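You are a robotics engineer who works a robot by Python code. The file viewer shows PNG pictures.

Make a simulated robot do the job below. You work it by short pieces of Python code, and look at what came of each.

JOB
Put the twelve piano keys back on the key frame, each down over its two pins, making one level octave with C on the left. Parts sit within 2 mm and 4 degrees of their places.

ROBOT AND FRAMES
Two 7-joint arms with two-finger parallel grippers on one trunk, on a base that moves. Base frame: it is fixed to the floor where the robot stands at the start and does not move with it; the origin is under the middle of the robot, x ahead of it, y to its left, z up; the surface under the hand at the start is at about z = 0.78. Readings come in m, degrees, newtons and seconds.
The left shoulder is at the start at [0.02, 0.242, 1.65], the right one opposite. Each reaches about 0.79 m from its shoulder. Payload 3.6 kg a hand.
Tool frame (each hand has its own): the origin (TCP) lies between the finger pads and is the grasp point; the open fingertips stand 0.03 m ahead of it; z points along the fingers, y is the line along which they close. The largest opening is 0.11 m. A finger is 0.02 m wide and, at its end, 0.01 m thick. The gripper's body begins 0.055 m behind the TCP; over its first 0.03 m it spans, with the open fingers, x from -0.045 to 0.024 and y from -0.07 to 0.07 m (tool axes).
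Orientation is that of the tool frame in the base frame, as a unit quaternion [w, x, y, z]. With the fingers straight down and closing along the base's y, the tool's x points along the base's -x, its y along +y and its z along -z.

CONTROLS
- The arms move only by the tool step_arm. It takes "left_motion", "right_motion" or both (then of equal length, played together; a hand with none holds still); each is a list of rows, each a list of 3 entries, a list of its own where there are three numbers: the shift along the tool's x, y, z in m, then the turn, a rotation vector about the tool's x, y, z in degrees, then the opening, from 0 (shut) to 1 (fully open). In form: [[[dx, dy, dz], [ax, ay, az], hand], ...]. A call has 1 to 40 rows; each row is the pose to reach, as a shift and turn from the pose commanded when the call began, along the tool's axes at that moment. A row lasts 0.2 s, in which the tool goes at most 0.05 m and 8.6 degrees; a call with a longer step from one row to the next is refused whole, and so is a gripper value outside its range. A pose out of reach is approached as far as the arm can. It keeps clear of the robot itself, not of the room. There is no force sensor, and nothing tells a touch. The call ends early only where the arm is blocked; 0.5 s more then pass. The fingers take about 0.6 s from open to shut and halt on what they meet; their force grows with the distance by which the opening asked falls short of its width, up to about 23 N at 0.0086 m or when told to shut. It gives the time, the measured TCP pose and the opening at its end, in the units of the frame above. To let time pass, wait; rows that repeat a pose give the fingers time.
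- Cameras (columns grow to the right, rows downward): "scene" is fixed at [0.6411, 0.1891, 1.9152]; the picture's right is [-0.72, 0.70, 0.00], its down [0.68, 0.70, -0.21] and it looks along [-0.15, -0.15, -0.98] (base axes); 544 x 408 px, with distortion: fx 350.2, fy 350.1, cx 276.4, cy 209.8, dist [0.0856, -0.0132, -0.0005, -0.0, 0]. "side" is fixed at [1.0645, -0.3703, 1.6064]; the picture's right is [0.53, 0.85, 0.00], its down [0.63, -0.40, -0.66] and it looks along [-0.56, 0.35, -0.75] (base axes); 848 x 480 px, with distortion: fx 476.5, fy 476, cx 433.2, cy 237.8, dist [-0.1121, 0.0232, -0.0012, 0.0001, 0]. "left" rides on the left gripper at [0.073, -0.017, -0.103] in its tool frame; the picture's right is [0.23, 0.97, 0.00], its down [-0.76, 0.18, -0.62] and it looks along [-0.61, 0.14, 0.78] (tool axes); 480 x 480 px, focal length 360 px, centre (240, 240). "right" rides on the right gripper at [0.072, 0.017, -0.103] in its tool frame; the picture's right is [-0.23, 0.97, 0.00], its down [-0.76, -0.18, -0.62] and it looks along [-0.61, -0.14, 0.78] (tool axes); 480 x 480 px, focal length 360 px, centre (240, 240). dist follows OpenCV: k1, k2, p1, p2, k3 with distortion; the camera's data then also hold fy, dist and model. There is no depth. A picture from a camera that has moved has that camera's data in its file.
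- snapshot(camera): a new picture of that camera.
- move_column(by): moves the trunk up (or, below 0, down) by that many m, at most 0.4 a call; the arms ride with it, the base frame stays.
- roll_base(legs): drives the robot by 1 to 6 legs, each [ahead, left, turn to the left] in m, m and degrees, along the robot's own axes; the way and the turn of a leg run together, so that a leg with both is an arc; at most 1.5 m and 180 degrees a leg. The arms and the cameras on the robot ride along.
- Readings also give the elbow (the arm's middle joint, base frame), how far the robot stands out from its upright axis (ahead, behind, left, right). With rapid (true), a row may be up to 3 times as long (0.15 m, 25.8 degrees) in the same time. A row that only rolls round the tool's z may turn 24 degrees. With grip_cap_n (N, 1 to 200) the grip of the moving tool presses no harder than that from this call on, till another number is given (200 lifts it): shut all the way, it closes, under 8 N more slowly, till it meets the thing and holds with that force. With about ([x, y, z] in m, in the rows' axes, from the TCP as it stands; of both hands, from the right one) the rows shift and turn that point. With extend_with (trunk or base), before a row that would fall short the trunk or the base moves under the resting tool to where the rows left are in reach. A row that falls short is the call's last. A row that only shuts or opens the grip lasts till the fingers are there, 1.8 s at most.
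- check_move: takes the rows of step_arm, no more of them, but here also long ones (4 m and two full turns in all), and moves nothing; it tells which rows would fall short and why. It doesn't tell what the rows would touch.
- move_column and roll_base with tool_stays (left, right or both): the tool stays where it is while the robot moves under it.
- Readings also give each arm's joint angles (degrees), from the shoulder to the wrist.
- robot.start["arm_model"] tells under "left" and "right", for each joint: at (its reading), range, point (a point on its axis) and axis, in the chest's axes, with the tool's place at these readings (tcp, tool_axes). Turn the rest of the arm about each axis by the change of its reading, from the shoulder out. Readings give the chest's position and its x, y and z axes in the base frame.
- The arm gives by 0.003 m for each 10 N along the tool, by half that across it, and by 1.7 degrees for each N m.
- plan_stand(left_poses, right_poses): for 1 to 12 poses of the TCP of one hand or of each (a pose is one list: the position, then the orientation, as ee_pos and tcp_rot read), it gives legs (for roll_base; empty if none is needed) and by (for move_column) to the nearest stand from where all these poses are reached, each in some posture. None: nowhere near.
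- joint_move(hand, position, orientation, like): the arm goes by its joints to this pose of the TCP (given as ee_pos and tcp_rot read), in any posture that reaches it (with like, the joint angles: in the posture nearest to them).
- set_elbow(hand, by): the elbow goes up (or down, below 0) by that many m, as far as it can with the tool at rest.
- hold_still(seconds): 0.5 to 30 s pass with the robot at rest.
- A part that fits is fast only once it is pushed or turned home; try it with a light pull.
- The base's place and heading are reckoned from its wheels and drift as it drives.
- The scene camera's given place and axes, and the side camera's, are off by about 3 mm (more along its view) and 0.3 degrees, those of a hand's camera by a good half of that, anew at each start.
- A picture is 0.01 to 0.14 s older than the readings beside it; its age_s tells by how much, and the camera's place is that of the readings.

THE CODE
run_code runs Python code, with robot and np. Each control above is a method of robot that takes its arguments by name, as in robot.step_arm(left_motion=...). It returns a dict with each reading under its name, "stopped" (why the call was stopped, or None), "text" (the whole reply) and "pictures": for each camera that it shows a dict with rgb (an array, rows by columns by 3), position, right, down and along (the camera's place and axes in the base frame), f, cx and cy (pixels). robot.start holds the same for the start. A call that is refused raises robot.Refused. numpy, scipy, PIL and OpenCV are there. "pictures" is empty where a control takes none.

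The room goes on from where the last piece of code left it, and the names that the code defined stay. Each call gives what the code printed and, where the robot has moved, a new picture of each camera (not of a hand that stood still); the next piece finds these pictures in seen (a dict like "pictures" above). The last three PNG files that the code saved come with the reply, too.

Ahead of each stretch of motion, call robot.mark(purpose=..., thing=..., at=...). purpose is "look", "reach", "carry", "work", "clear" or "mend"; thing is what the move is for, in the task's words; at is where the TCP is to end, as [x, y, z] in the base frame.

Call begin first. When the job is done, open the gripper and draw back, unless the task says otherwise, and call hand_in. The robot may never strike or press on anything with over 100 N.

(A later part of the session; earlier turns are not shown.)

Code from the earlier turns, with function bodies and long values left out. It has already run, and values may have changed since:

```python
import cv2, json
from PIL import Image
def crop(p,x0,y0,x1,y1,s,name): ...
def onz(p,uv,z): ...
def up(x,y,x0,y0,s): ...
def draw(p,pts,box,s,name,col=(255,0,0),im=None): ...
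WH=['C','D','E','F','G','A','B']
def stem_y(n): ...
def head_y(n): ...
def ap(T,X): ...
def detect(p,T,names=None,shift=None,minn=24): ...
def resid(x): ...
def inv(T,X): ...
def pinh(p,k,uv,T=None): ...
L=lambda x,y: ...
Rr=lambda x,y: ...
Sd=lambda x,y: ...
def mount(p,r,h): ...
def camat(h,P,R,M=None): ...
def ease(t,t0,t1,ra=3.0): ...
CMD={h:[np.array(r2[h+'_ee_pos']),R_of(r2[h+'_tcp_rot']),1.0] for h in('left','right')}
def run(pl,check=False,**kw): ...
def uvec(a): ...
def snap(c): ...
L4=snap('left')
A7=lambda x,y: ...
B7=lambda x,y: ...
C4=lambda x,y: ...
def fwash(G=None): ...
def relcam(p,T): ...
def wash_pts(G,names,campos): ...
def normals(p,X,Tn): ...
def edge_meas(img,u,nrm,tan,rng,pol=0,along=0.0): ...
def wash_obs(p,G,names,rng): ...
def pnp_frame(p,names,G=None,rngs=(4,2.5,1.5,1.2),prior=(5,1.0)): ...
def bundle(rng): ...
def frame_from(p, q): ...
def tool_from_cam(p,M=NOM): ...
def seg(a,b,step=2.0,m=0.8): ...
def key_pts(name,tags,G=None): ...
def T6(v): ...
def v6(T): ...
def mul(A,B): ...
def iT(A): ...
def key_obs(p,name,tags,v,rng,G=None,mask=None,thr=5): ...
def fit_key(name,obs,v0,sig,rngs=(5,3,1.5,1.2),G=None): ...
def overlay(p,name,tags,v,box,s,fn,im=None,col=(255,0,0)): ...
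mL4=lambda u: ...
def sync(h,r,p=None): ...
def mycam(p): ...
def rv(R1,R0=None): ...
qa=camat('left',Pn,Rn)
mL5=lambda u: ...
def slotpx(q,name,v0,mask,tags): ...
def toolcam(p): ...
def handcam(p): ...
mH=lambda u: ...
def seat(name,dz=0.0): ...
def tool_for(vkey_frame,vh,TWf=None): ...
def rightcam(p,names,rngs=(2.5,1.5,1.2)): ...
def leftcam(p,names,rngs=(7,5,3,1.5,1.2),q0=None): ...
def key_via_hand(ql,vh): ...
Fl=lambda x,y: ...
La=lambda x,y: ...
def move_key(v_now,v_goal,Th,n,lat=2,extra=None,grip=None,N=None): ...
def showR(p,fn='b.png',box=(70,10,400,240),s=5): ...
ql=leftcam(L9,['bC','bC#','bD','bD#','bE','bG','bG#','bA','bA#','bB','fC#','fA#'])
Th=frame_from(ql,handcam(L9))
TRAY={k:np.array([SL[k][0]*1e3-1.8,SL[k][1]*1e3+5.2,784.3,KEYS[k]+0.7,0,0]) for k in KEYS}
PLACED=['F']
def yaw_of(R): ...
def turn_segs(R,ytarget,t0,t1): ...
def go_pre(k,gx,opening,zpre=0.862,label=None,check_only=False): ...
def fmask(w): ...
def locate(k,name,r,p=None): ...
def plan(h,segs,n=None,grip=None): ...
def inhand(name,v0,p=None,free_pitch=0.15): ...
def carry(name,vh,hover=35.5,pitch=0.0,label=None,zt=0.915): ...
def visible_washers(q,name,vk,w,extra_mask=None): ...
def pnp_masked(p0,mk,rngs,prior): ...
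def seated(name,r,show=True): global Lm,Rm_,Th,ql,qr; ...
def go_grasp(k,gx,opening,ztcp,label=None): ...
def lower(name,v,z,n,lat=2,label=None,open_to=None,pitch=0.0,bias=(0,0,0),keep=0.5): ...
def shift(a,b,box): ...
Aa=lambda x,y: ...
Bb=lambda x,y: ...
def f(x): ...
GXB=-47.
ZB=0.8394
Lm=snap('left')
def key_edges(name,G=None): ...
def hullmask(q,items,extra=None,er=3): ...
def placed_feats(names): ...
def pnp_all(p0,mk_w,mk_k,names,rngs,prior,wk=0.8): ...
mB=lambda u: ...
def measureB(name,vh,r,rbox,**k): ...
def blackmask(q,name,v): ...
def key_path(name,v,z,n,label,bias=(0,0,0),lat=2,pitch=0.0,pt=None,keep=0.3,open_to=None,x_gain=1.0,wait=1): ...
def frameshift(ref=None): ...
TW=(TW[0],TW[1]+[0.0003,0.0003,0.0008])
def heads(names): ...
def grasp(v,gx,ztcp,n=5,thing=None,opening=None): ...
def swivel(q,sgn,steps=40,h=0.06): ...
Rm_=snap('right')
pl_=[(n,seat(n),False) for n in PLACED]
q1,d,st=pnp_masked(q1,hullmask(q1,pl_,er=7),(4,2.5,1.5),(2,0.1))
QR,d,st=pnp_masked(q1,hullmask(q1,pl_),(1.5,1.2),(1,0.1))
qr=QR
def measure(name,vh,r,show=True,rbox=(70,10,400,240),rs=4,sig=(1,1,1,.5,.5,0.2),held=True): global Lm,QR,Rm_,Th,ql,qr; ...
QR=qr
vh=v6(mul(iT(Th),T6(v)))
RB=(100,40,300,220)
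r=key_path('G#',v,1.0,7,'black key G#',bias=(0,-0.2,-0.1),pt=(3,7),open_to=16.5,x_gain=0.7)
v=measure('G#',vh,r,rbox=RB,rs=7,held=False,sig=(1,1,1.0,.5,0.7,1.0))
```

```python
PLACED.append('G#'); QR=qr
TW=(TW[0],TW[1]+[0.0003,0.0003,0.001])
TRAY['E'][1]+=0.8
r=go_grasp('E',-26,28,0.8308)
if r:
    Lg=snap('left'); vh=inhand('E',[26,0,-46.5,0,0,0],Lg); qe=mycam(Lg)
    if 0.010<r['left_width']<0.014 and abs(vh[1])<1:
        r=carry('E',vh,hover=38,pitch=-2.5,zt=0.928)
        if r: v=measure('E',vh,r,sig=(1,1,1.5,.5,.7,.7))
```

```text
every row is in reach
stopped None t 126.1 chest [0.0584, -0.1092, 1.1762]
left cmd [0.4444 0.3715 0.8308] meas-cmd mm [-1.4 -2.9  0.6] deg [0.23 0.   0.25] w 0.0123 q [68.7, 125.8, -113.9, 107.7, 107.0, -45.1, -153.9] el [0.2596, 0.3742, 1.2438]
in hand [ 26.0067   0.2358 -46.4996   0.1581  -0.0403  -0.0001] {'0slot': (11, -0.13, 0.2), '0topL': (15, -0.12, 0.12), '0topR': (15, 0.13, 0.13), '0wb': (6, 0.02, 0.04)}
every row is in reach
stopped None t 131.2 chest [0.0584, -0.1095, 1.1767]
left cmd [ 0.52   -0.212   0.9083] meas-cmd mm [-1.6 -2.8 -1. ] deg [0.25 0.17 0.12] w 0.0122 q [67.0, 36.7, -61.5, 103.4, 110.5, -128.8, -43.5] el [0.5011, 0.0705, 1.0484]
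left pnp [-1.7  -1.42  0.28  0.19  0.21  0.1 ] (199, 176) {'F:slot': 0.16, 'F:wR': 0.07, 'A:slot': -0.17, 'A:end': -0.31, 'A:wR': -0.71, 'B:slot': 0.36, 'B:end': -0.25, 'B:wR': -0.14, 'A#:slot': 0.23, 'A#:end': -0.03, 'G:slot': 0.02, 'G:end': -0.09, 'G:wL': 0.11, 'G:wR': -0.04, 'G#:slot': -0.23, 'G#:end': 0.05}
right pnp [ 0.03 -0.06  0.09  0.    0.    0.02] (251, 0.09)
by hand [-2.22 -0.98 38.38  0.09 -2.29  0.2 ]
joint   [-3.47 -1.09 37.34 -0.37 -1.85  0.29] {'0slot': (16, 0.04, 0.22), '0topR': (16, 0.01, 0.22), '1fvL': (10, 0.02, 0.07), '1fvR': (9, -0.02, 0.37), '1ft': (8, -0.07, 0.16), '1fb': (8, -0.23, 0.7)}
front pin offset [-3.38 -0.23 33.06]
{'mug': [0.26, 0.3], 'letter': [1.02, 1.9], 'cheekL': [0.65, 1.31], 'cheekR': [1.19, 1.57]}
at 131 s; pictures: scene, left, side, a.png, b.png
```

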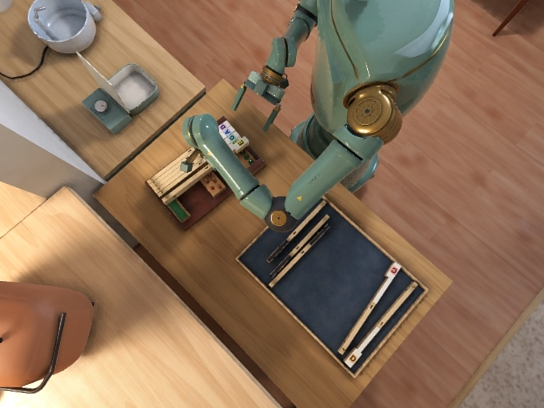

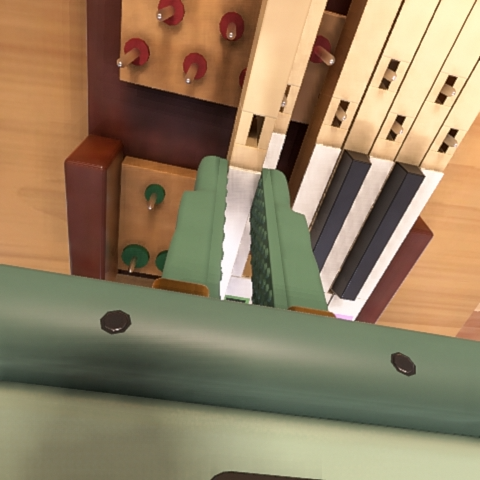

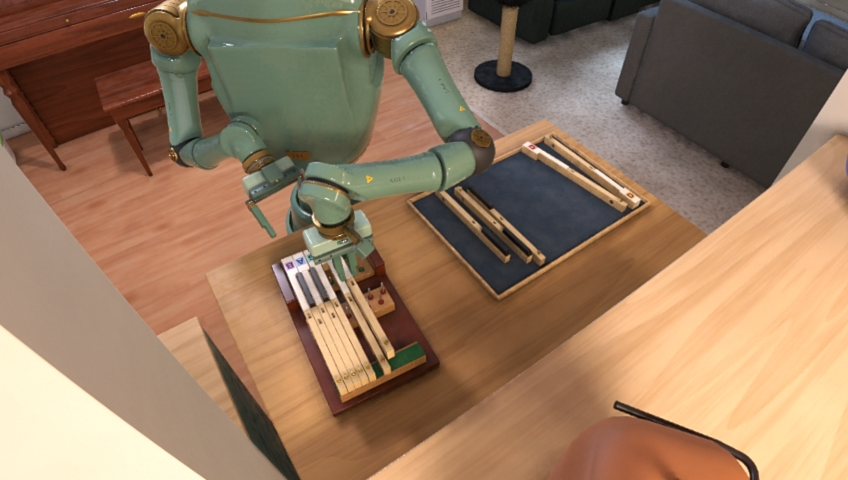

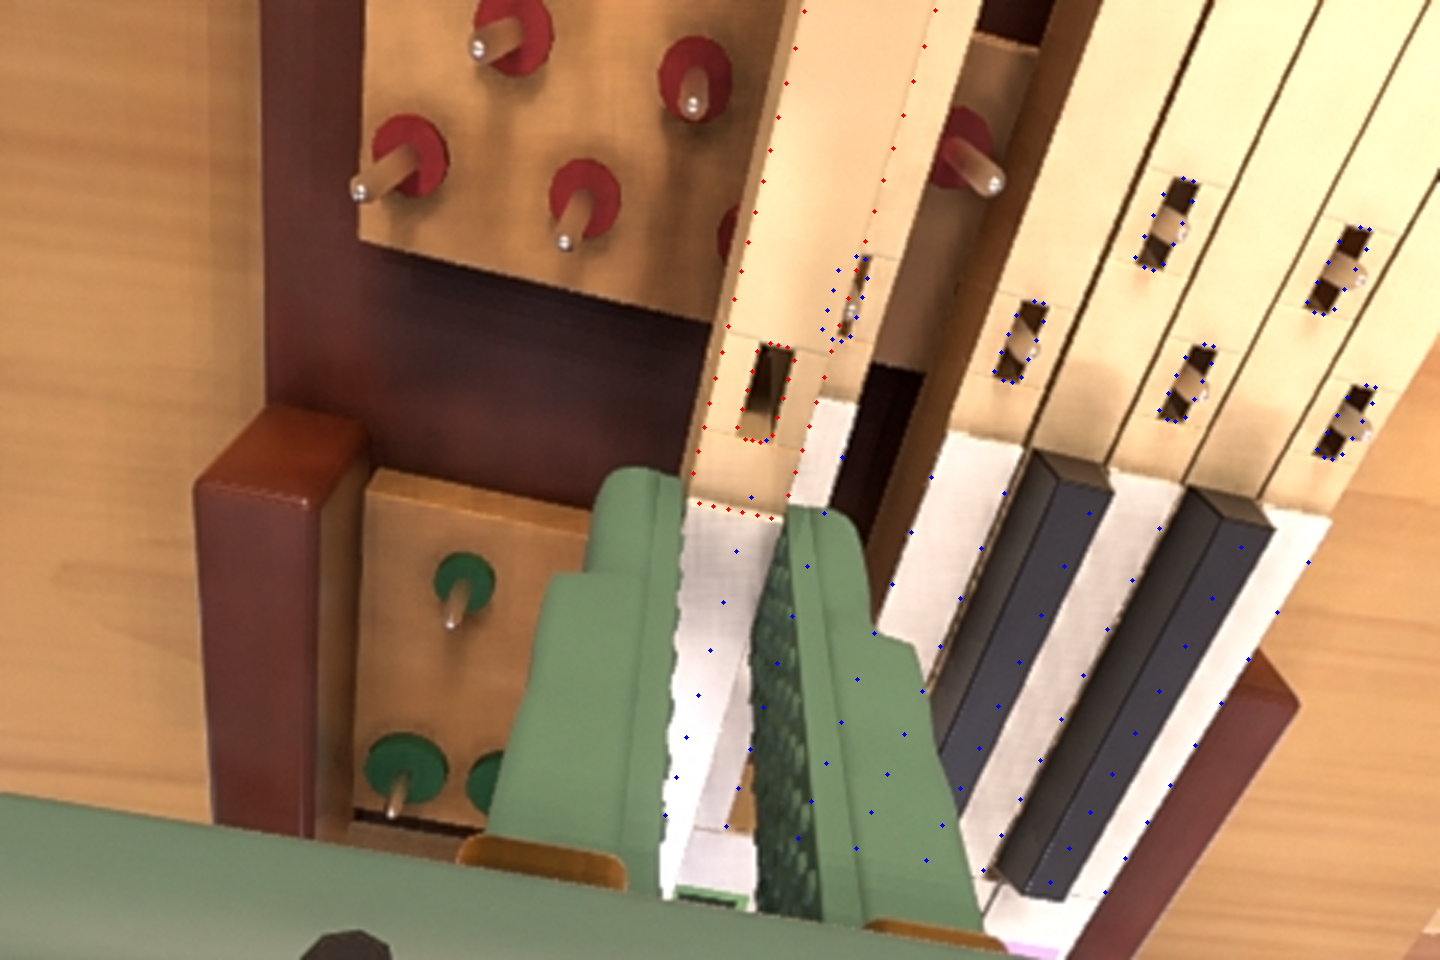

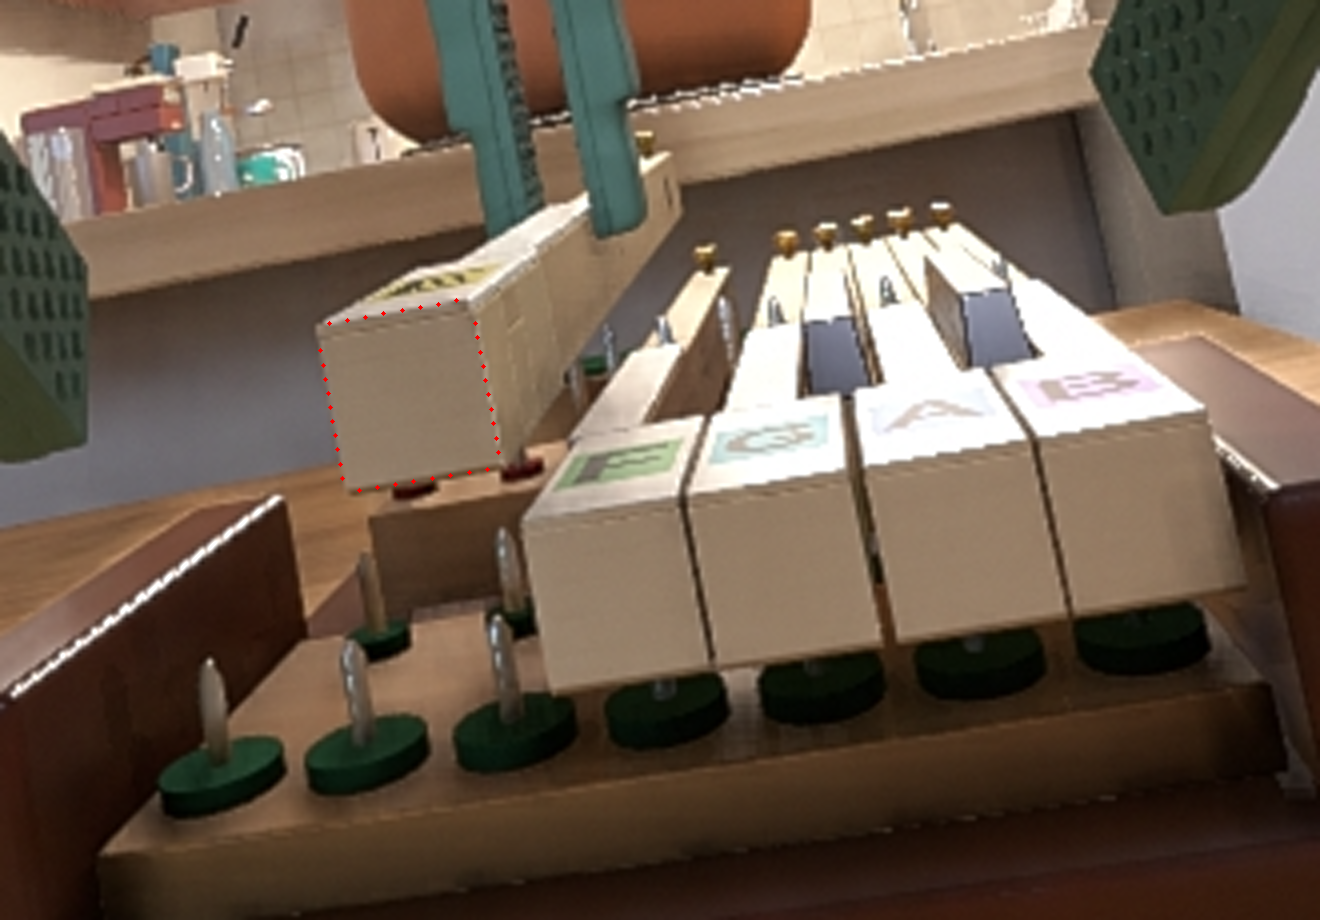

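```python
a=cv2.resize(Lg['rgb'][90:200,205:300],None,fx=7,fy=7,interpolation=cv2.INTER_CUBIC); b=cv2.resize(Lm['rgb'][90:200,205:300],None,fx=7,fy=7,interpolation=cv2.INTER_CUBIC)
Image.fromarray(np.hstack([a,b])).save('a.png')
print(shift(Lg,Lm,(243,108,270,152)),shift(Lg,Lm,(232,158,258,180)))
print('in hand by joint fit',v6(mul(iT(Th),T6(v))))
vh2=inhand('E',vh,Lm)
v0=v6(mul(Th,T6(vh2)))
v,info=fit_key('E',[(ql,['slot','wb'],mH),(qr,['fvL','fvR','ft','fb','botR','whiteR'],None)],v0,(1,1,1.5,.5,.7,.7),rngs=(2,1.5,1.2)); print(np.round(v-seat('E'),2),info)
print('in hand',v6(mul(iT(Th),T6(v))))
c=overlay(qr,'E',['fvL','fvR','ft','fb','botR','whiteR','topR','rearR','headR','hbR'],v,(210,100,340,220),9,'b.png'); Image.fromarray(c[::-1,::-1].copy()).save('b.png')
```

```text
(array([ 0.21, -0.22]), 0.943) (array([-0.45,  0.59]), 0.831)
in hand by joint fit [ 24.7136   0.1267 -47.4872  -0.3039   0.3971   0.0732]
in hand [ 25.4369   0.2306 -46.4995   0.0417  -0.1277  -0.0002] {'0slot': (16, -0.08, 0.19), '0topL': (15, -0.14, 0.17), '0topR': (15, 0.12, 0.21), '0wb': (6, 1.16, 1.16)}
[-3.03 -0.96 37.95 -0.39 -2.11  0.47] {'0slot': (16, -0.1, 0.2), '0wb': (6, 1.17, 1.17), '1fvL': (10, -0.02, 0.09), '1whiteR': (23, 0.0, 0.07), '1fvR': (9, 0.04, 0.35), '1botR': (20, -0.02, 0.13), '1ft': (8, 0.04, 0.1), '1fb': (8, -0.25, 0.67)}
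in hand [ 25.1817   0.2541 -46.8931  -0.3209   0.1362   0.2544]
at 131 s; pictures: a.png, b.png
```

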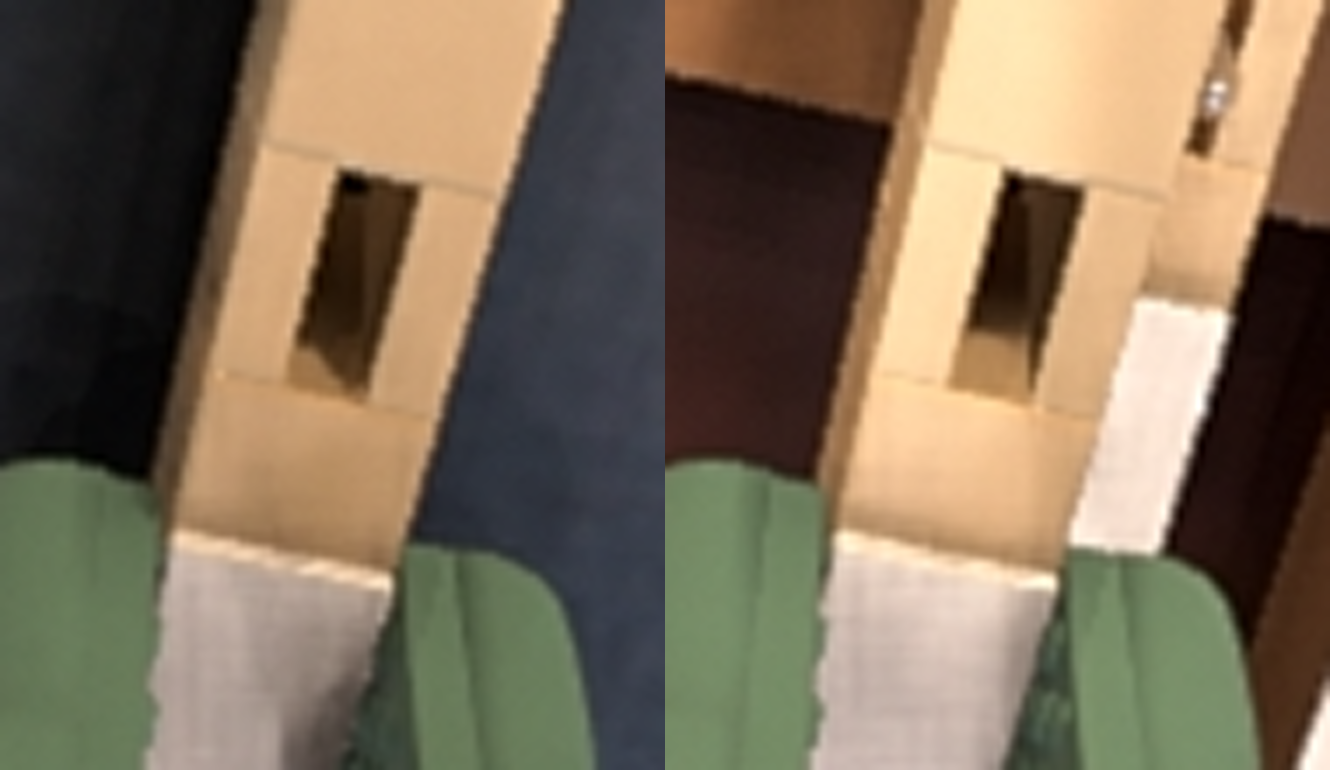

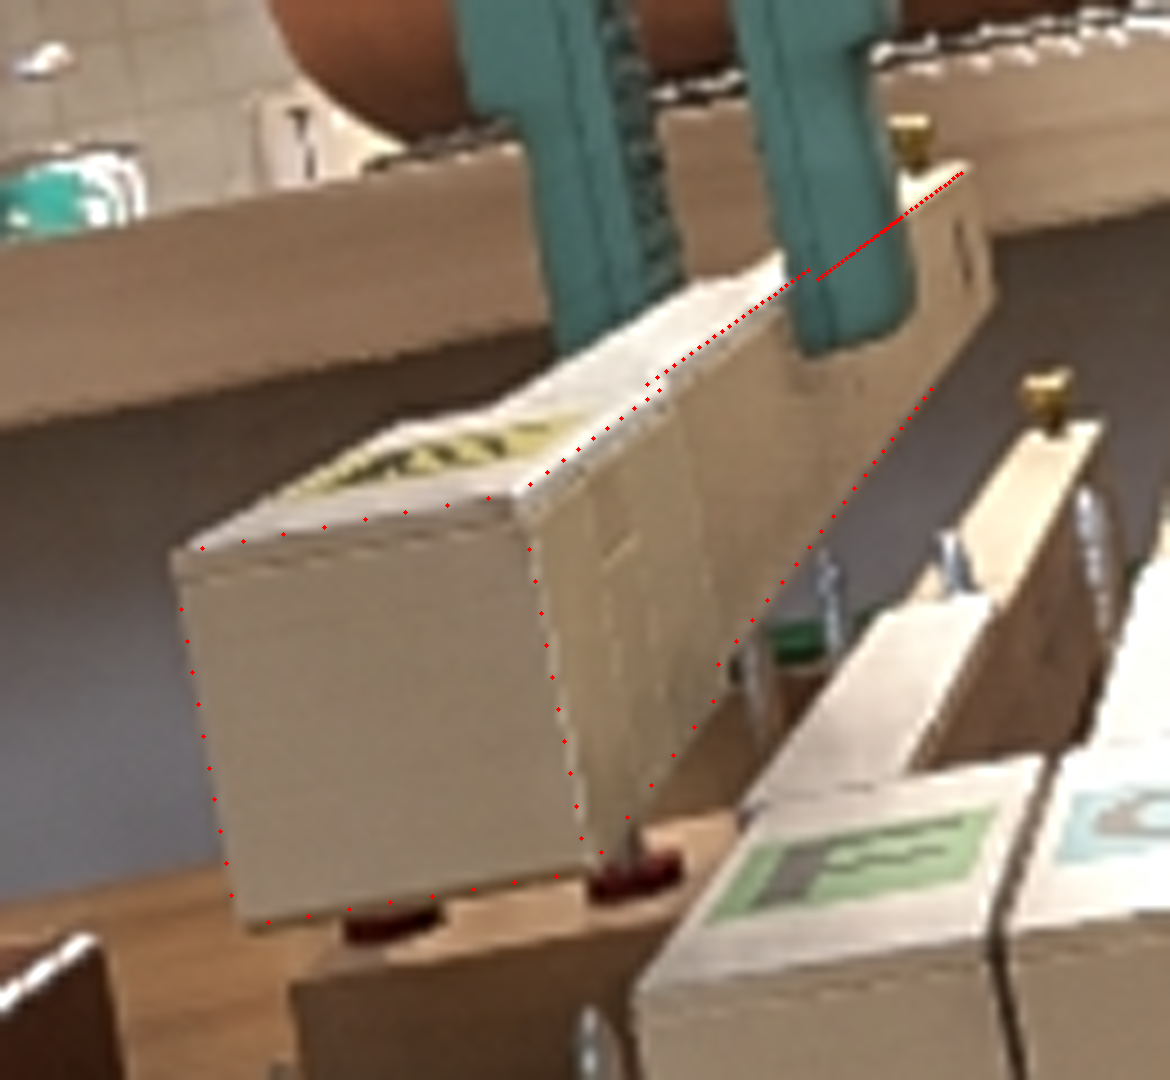

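```python
vF4,_=fit_key('F',[(qa,['slot','topR','whiteR','wb'],mL4)],np.array([485.7,219.0,783.5,4.6,0,0]),[5,5,0.01,2,.01,.01])
crop(L4,190,235,245,270,22,'a.png')
Z=lambda x,y:up(x,y,190,235,22)
print(inv(T6(vF4),onz(qa,[C4(478,990),C4(620,1012),C4(555,1003),C4(487,994)],0.7835+0.0233))*1e3)
```

```text
[[-104.4671    5.9947   23.3003]
 [-104.0662  -17.7      23.3003]
 [-104.4775   -6.8232   23.3003]
 [-104.9911    4.4267   23.3003]]
at 131 s; pictures: a.png
```

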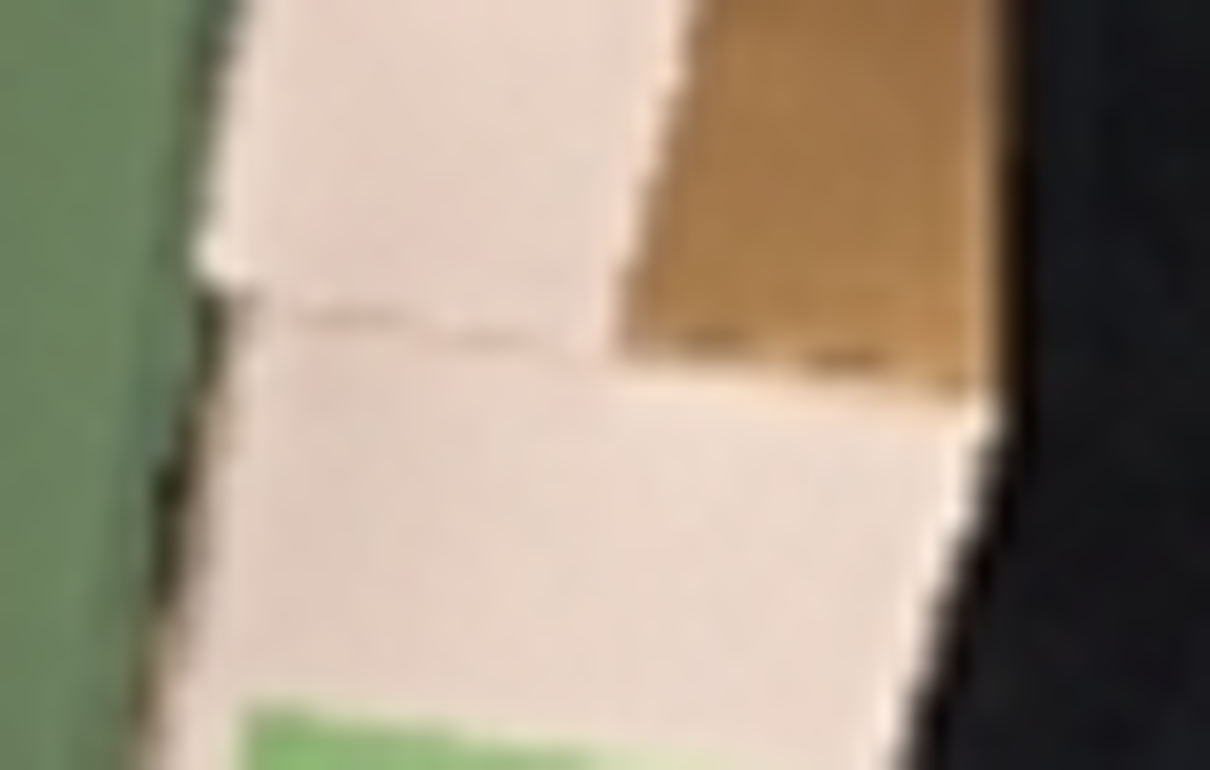

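```python
vh=v6(mul(iT(Th),T6(v)))
r=key_path('E',v,29.5,5,'key E',bias=(-0.4,0.35,-0.15),lat=3,pitch=-2.2,keep=0.3)
def measureW(name,vh,r,**k):
    v=measure(name,vh,r,show=False,**k)
    v0=v6(mul(Th,T6(vh))) if k.get('held',True) else seat(name)
    return v
v=measure('E',vh,r,rbox=(190,50,340,200),rs=8,sig=(.5,.5,.5,.3,.3,.3))
```

```text
change [ 2.63  1.31 -8.45  0.24 -0.09 -0.33]
stopped None t 132.5 chest [0.0584, -0.1095, 1.1766]
left cmd [ 0.5227 -0.2108  0.8998] meas-cmd mm [-2.  -3.1 -1.8] deg [0.35 0.02 0.01] w 0.0122 q [65.2, 36.8, -60.7, 102.9, 108.0, -127.5, -45.6] el [0.5008, 0.074, 1.0413]
left pnp [-0.92 -0.97 -0.09  0.17 -0.   -0.1 ] (193, 162) {'F:end': 0.58, 'F:slot': 0.16, 'A:slot': -0.2, 'A:end': -0.34, 'B:slot': 0.43, 'B:end': -0.26, 'B:wR': -0.27, 'A#:slot': 0.3, 'A#:end': -0.03, 'G:slot': 0.04, 'G:end': -0.12, 'G:wL': 0.07, 'G:wR': -0.01, 'G#:slot': -0.23, 'G#:end': 0.03}
right pnp [ 0.06  0.12 -0.03 -0.    0.   -0.03] (214, 0.09)
by hand [ 0.92  0.84 28.99 -0.35 -2.41  0.11]
joint   [ 0.53  0.91 28.5  -0.15 -2.26  0.31] {'0slot': (16, 0.07, 0.21), '0topR': (13, -0.16, 0.57), '1fvL': (10, -0.37, 0.37), '1fvR': (10, 0.15, 0.15), '1ft': (8, -0.19, 0.19), '1fb': (8, 0.25, 0.3)}
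front pin offset [ 0.64  1.27 23.26]
{'mug': [0.28, 0.37], 'letter': [1.13, 2.12], 'cheekL': [0.54, 1.55], 'cheekR': [1.25, 1.79]}
at 133 s; pictures: scene, left, side, a.png, b.png
```

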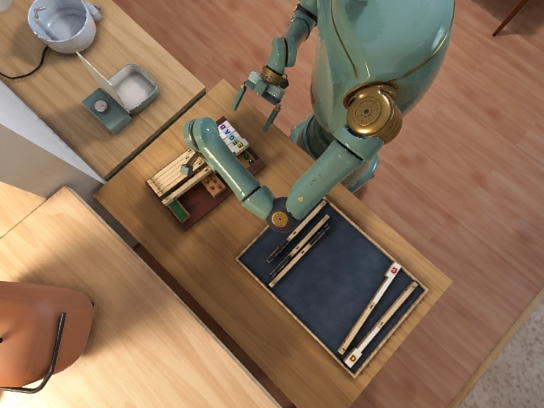

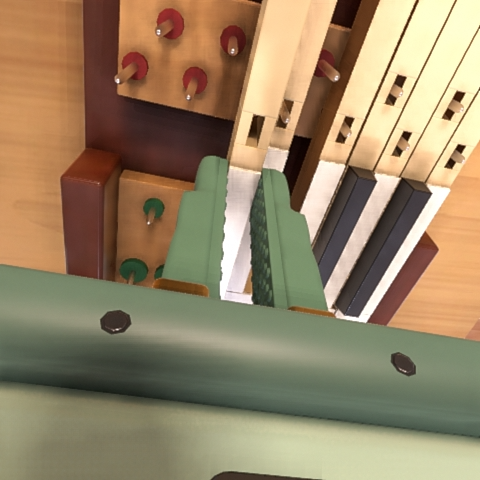

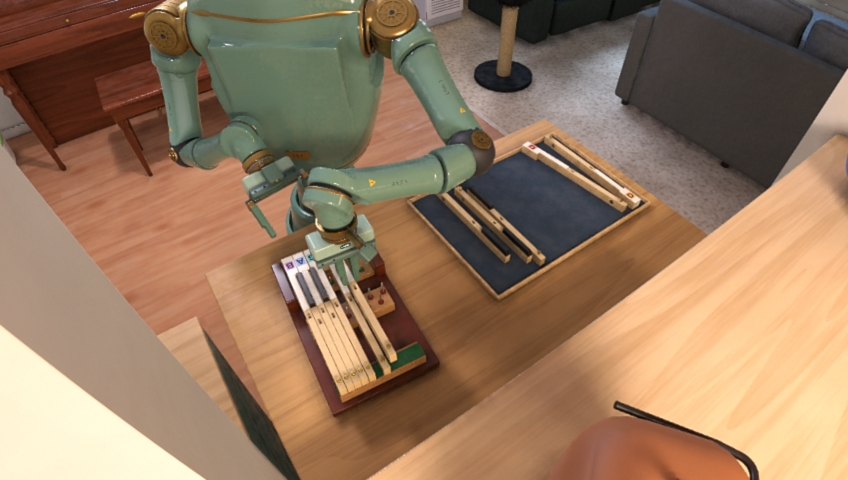

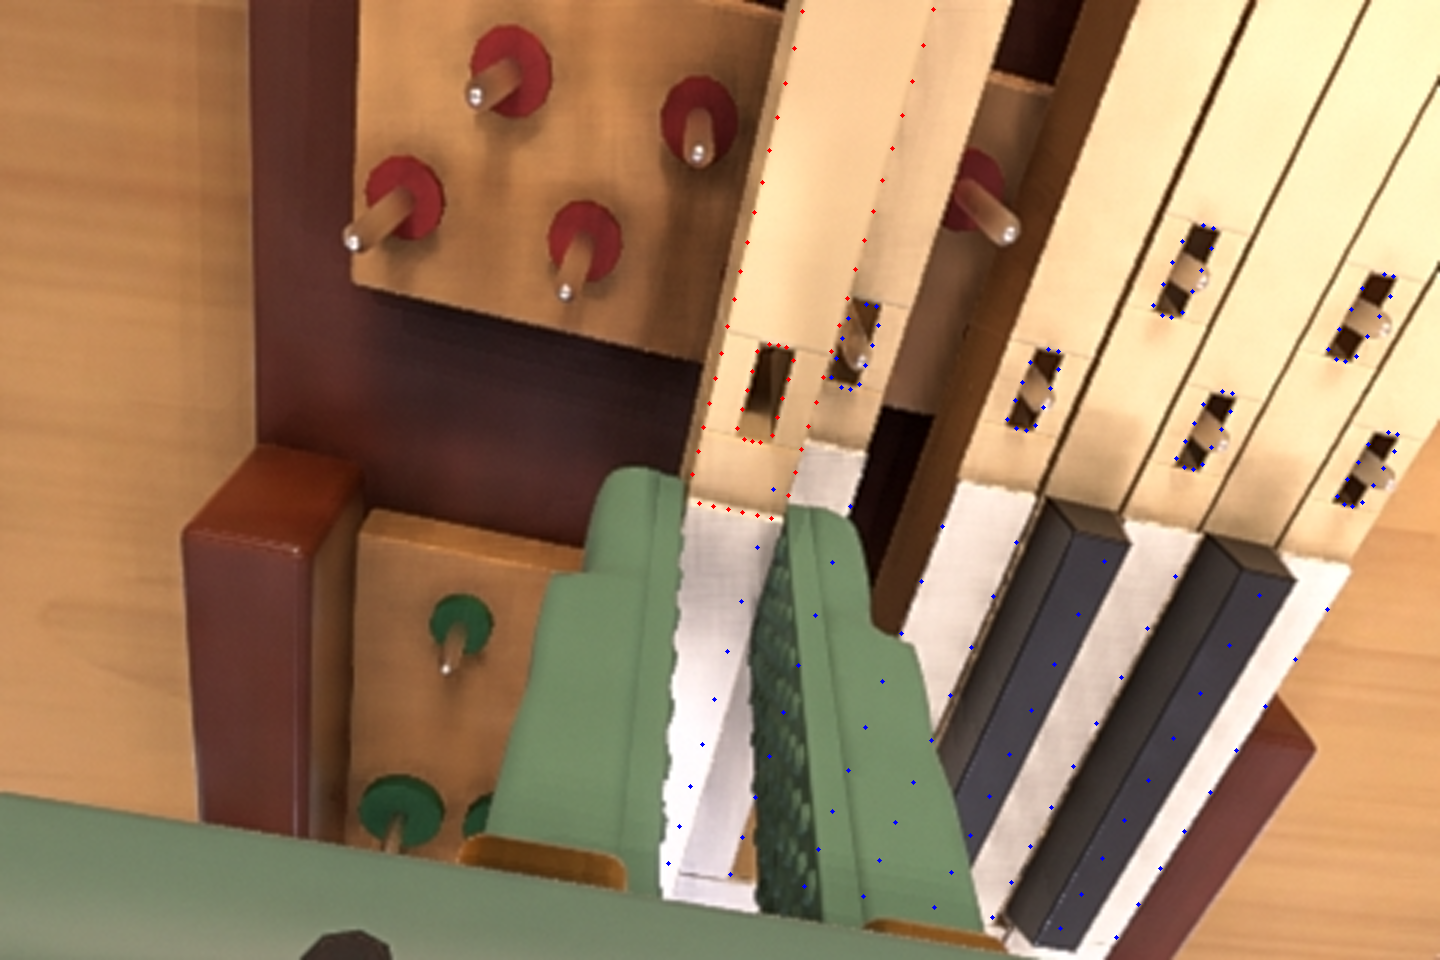

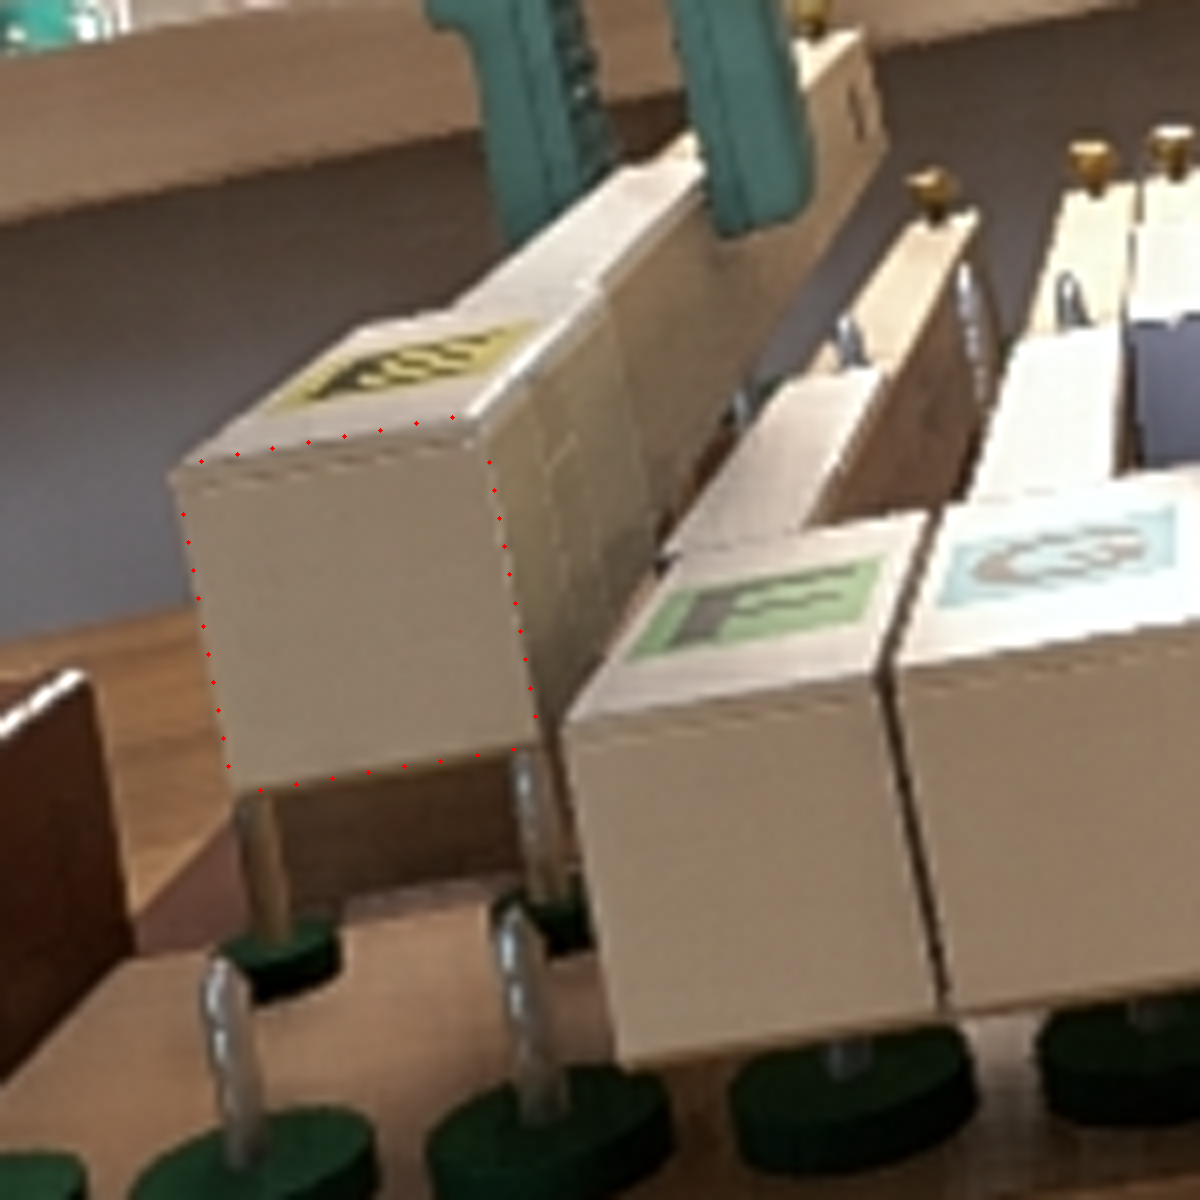

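```python
v[0]=0.7
r=key_path('E',v,8.9,8,'key E',bias=(-0.3,0.35,-0.12),lat=3,pitch=-3.2,pt=(3,8),keep=0.3)
v=measure('E',vh,r,rbox=(190,30,340,180),rs=8,sig=(.5,.5,.5,.3,.3,.3)); heads(['F','G'])
```

```text
change [ -1.    -0.56 -19.6    0.03  -0.94  -0.22]
stopped None t 134.2 chest [0.0583, -0.1096, 1.1766]
left cmd [ 0.5209 -0.2112  0.8797] meas-cmd mm [-0.2 -1.5 -1.5] deg [ 0.13 -0.08 -0.14] w 0.0122 q [61.3, 36.0, -59.1, 102.8, 102.7, -126.0, -47.7] el [0.4913, 0.0771, 1.023]
left pnp [-0.69 -0.71  0.44  0.07 -0.01 -0.22] (156, 149) {'F:slot': 0.17, 'F:end': 0.32, 'F:wL': -0.22, 'A:slot': -0.06, 'A:end': -0.36, 'A:wR': -0.6, 'B:slot': 0.5, 'B:end': -0.12, 'B:wR': -0.1, 'A#:slot': 0.32, 'A#:end': 0.1, 'G:slot': -0.01, 'G:end': -0.16, 'G:wR': -0.08, 'G#:slot': -0.19, 'G#:end': -0.01}
right pnp [-0.05  0.04  0.11  0.    0.02 -0.03] (164, 0.09)
by hand [ 0.13  0.3   9.94 -0.43 -3.36 -0.19]
joint   [-0.27  0.22  9.3  -0.27 -3.26 -0.29] {'0slot': (16, 0.02, 0.12), '0topR': (16, -0.0, 0.11), '1fvL': (10, -0.31, 0.31), '1fvR': (10, 0.12, 0.12), '1ft': (8, 0.06, 0.13), '1fb': (8, -0.13, 0.41)}
front pin offset [-0.04  0.84  1.71]
{'mug': [0.33, 0.3], 'letter': [1.31, 2.06], 'cheekL': [0.52, 1.58], 'cheekR': [1.47, 1.7]}
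head fronts {'F': [-0.29, -0.34, -0.85], 'G': [-0.32, 0.62, 0.33]}
at 134 s; pictures: scene, left, side, a.png, b.png
```

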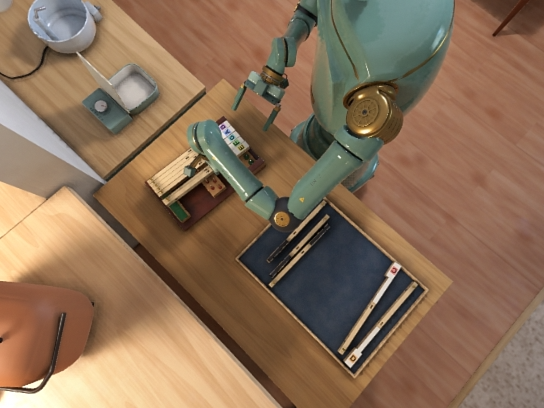

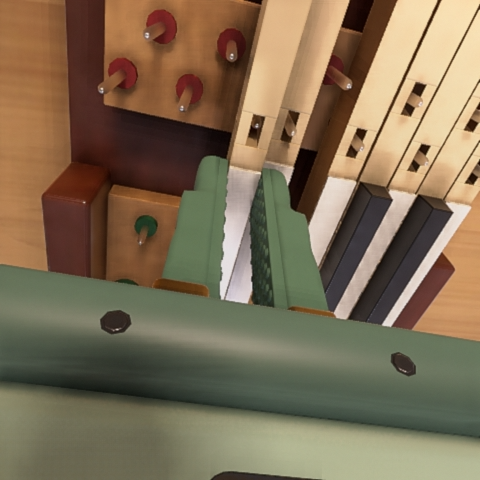

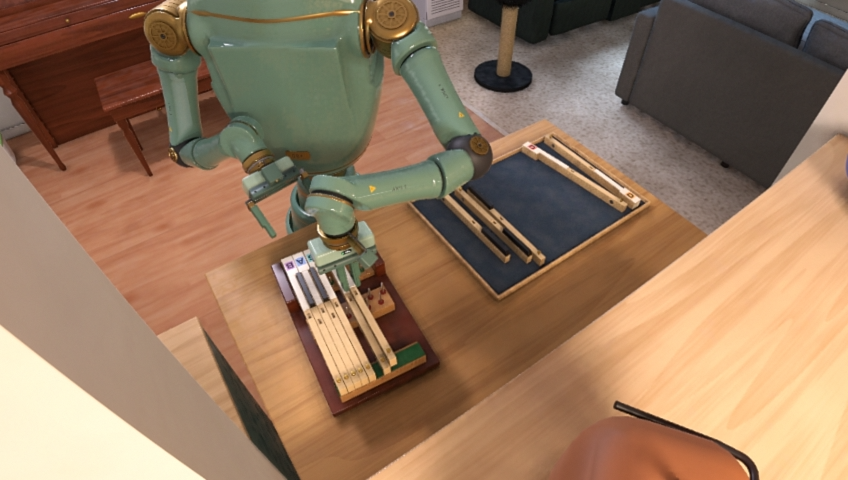

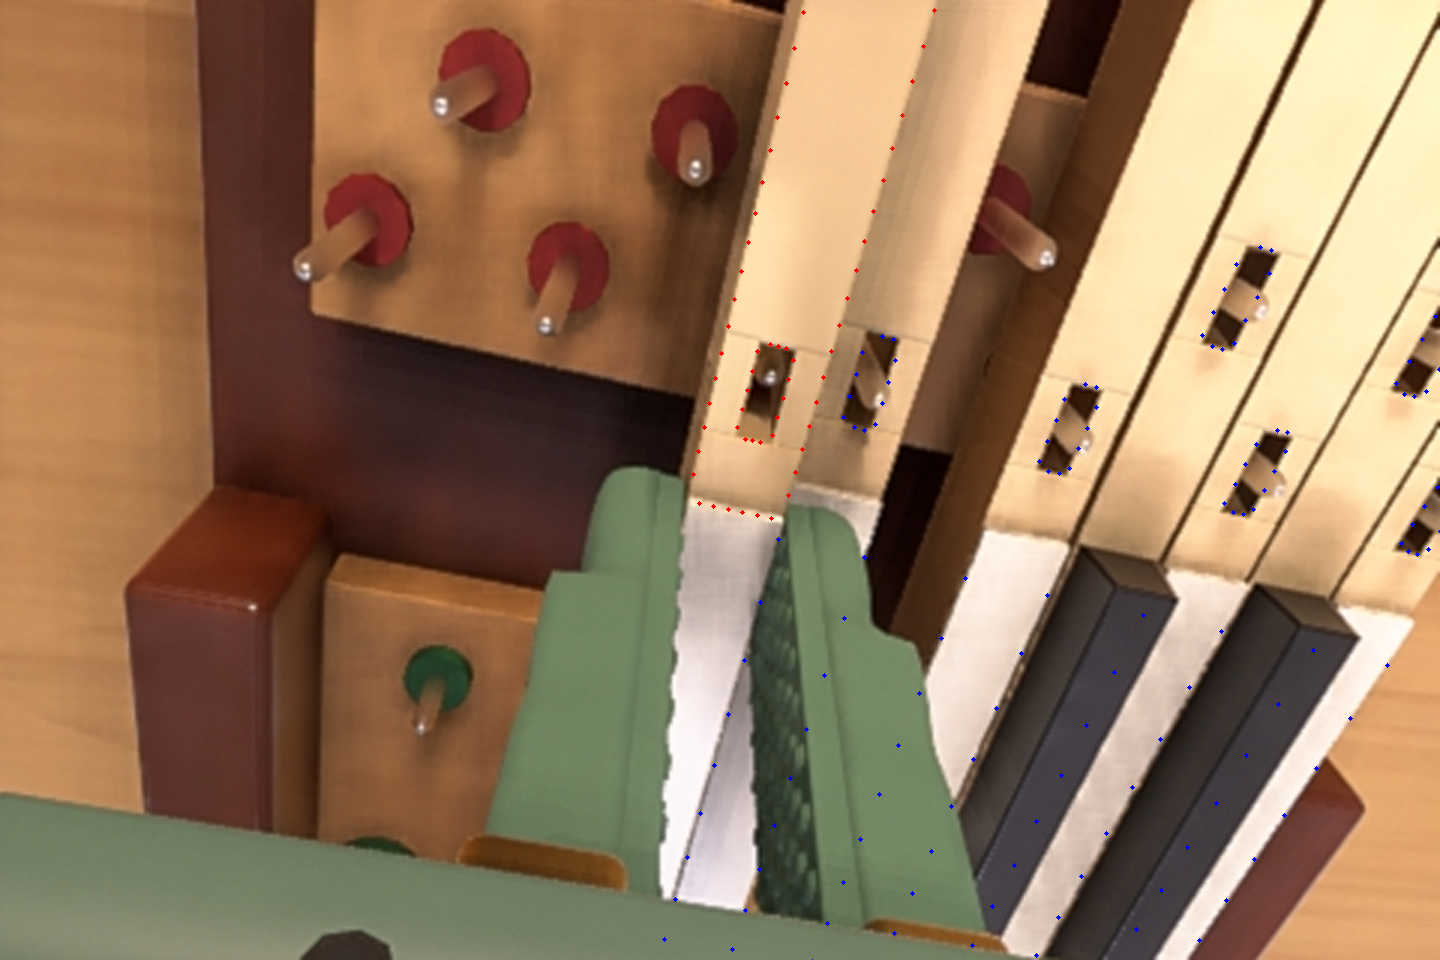

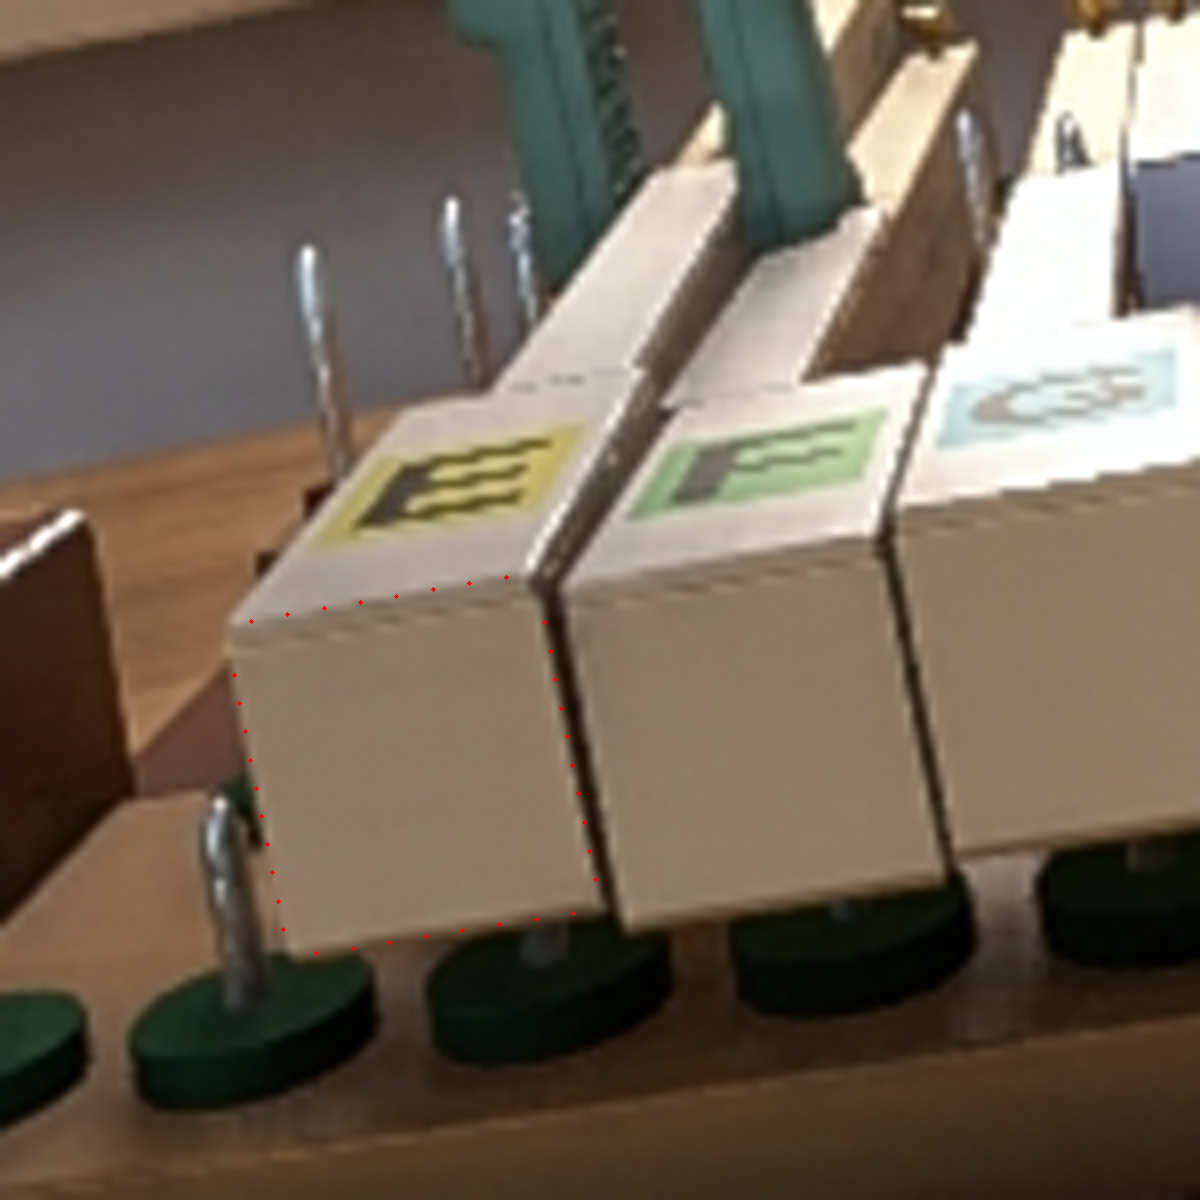

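```python
robot.mark(purpose='clear',thing='key E',at=[float(a) for a in CMD['left'][0]])
r=run(dict(left=plan('left',[(0,1,[0,0,0],None)],1,grip=[(0,1,17/110)])))
v=measure('E',vh,r,rbox=(190,30,340,180),rs=8,sig=(1,1,1.5,.5,.7,.7),held=False); heads(['F','G'])
```

```text
stopped None t 134.8 chest [0.0584, -0.1095, 1.1766]
left cmd [ 0.5209 -0.2112  0.8797] meas-cmd mm [-1.  -1.6 -2. ] deg [0.12 0.04 0.31] w 0.017 q [61.3, 36.1, -59.2, 102.9, 102.7, -125.9, -47.1] el [0.491, 0.074, 1.023]
left pnp [-1.01  1.09 -0.23 -0.08  0.11  0.3 ] (150, 140) {'F:slot': -0.14, 'F:end': 0.17, 'F:wL': -0.16, 'A:slot': 0.02, 'A:end': -0.34, 'B:slot': 0.41, 'B:end': -0.16, 'B:wR': -0.24, 'A#:slot': 0.32, 'A#:end': 0.08, 'G:slot': 0.15, 'G:end': -0.16, 'G#:slot': -0.17, 'G#:end': 0.03}
right pnp [-0.04 -0.13  0.1   0.01  0.01  0.05] (174, 0.11)
joint   [-0.71  0.03 -0.75 -0.15  0.5  -0.08] {'0slot': (16, -0.11, 0.26), '0topR': (16, 0.08, 0.09), '1fvL': (10, -0.32, 0.32), '1fvR': (10, 0.13, 0.13), '1ft': (8, 0.03, 0.11), '1fb': (8, -0.46, 0.64)}
front pin offset [-0.7   0.38  0.41]
{'mug': [0.19, 0.34], 'letter': [0.9, 2.08], 'cheekL': [0.44, 1.57], 'cheekR': [1.04, 1.77]}
head fronts {'F': [-0.03, -0.18, 0.95], 'G': [-0.37, -0.4, 0.35]}
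at 135 s; pictures: scene, left, side, a.png, b.png
```

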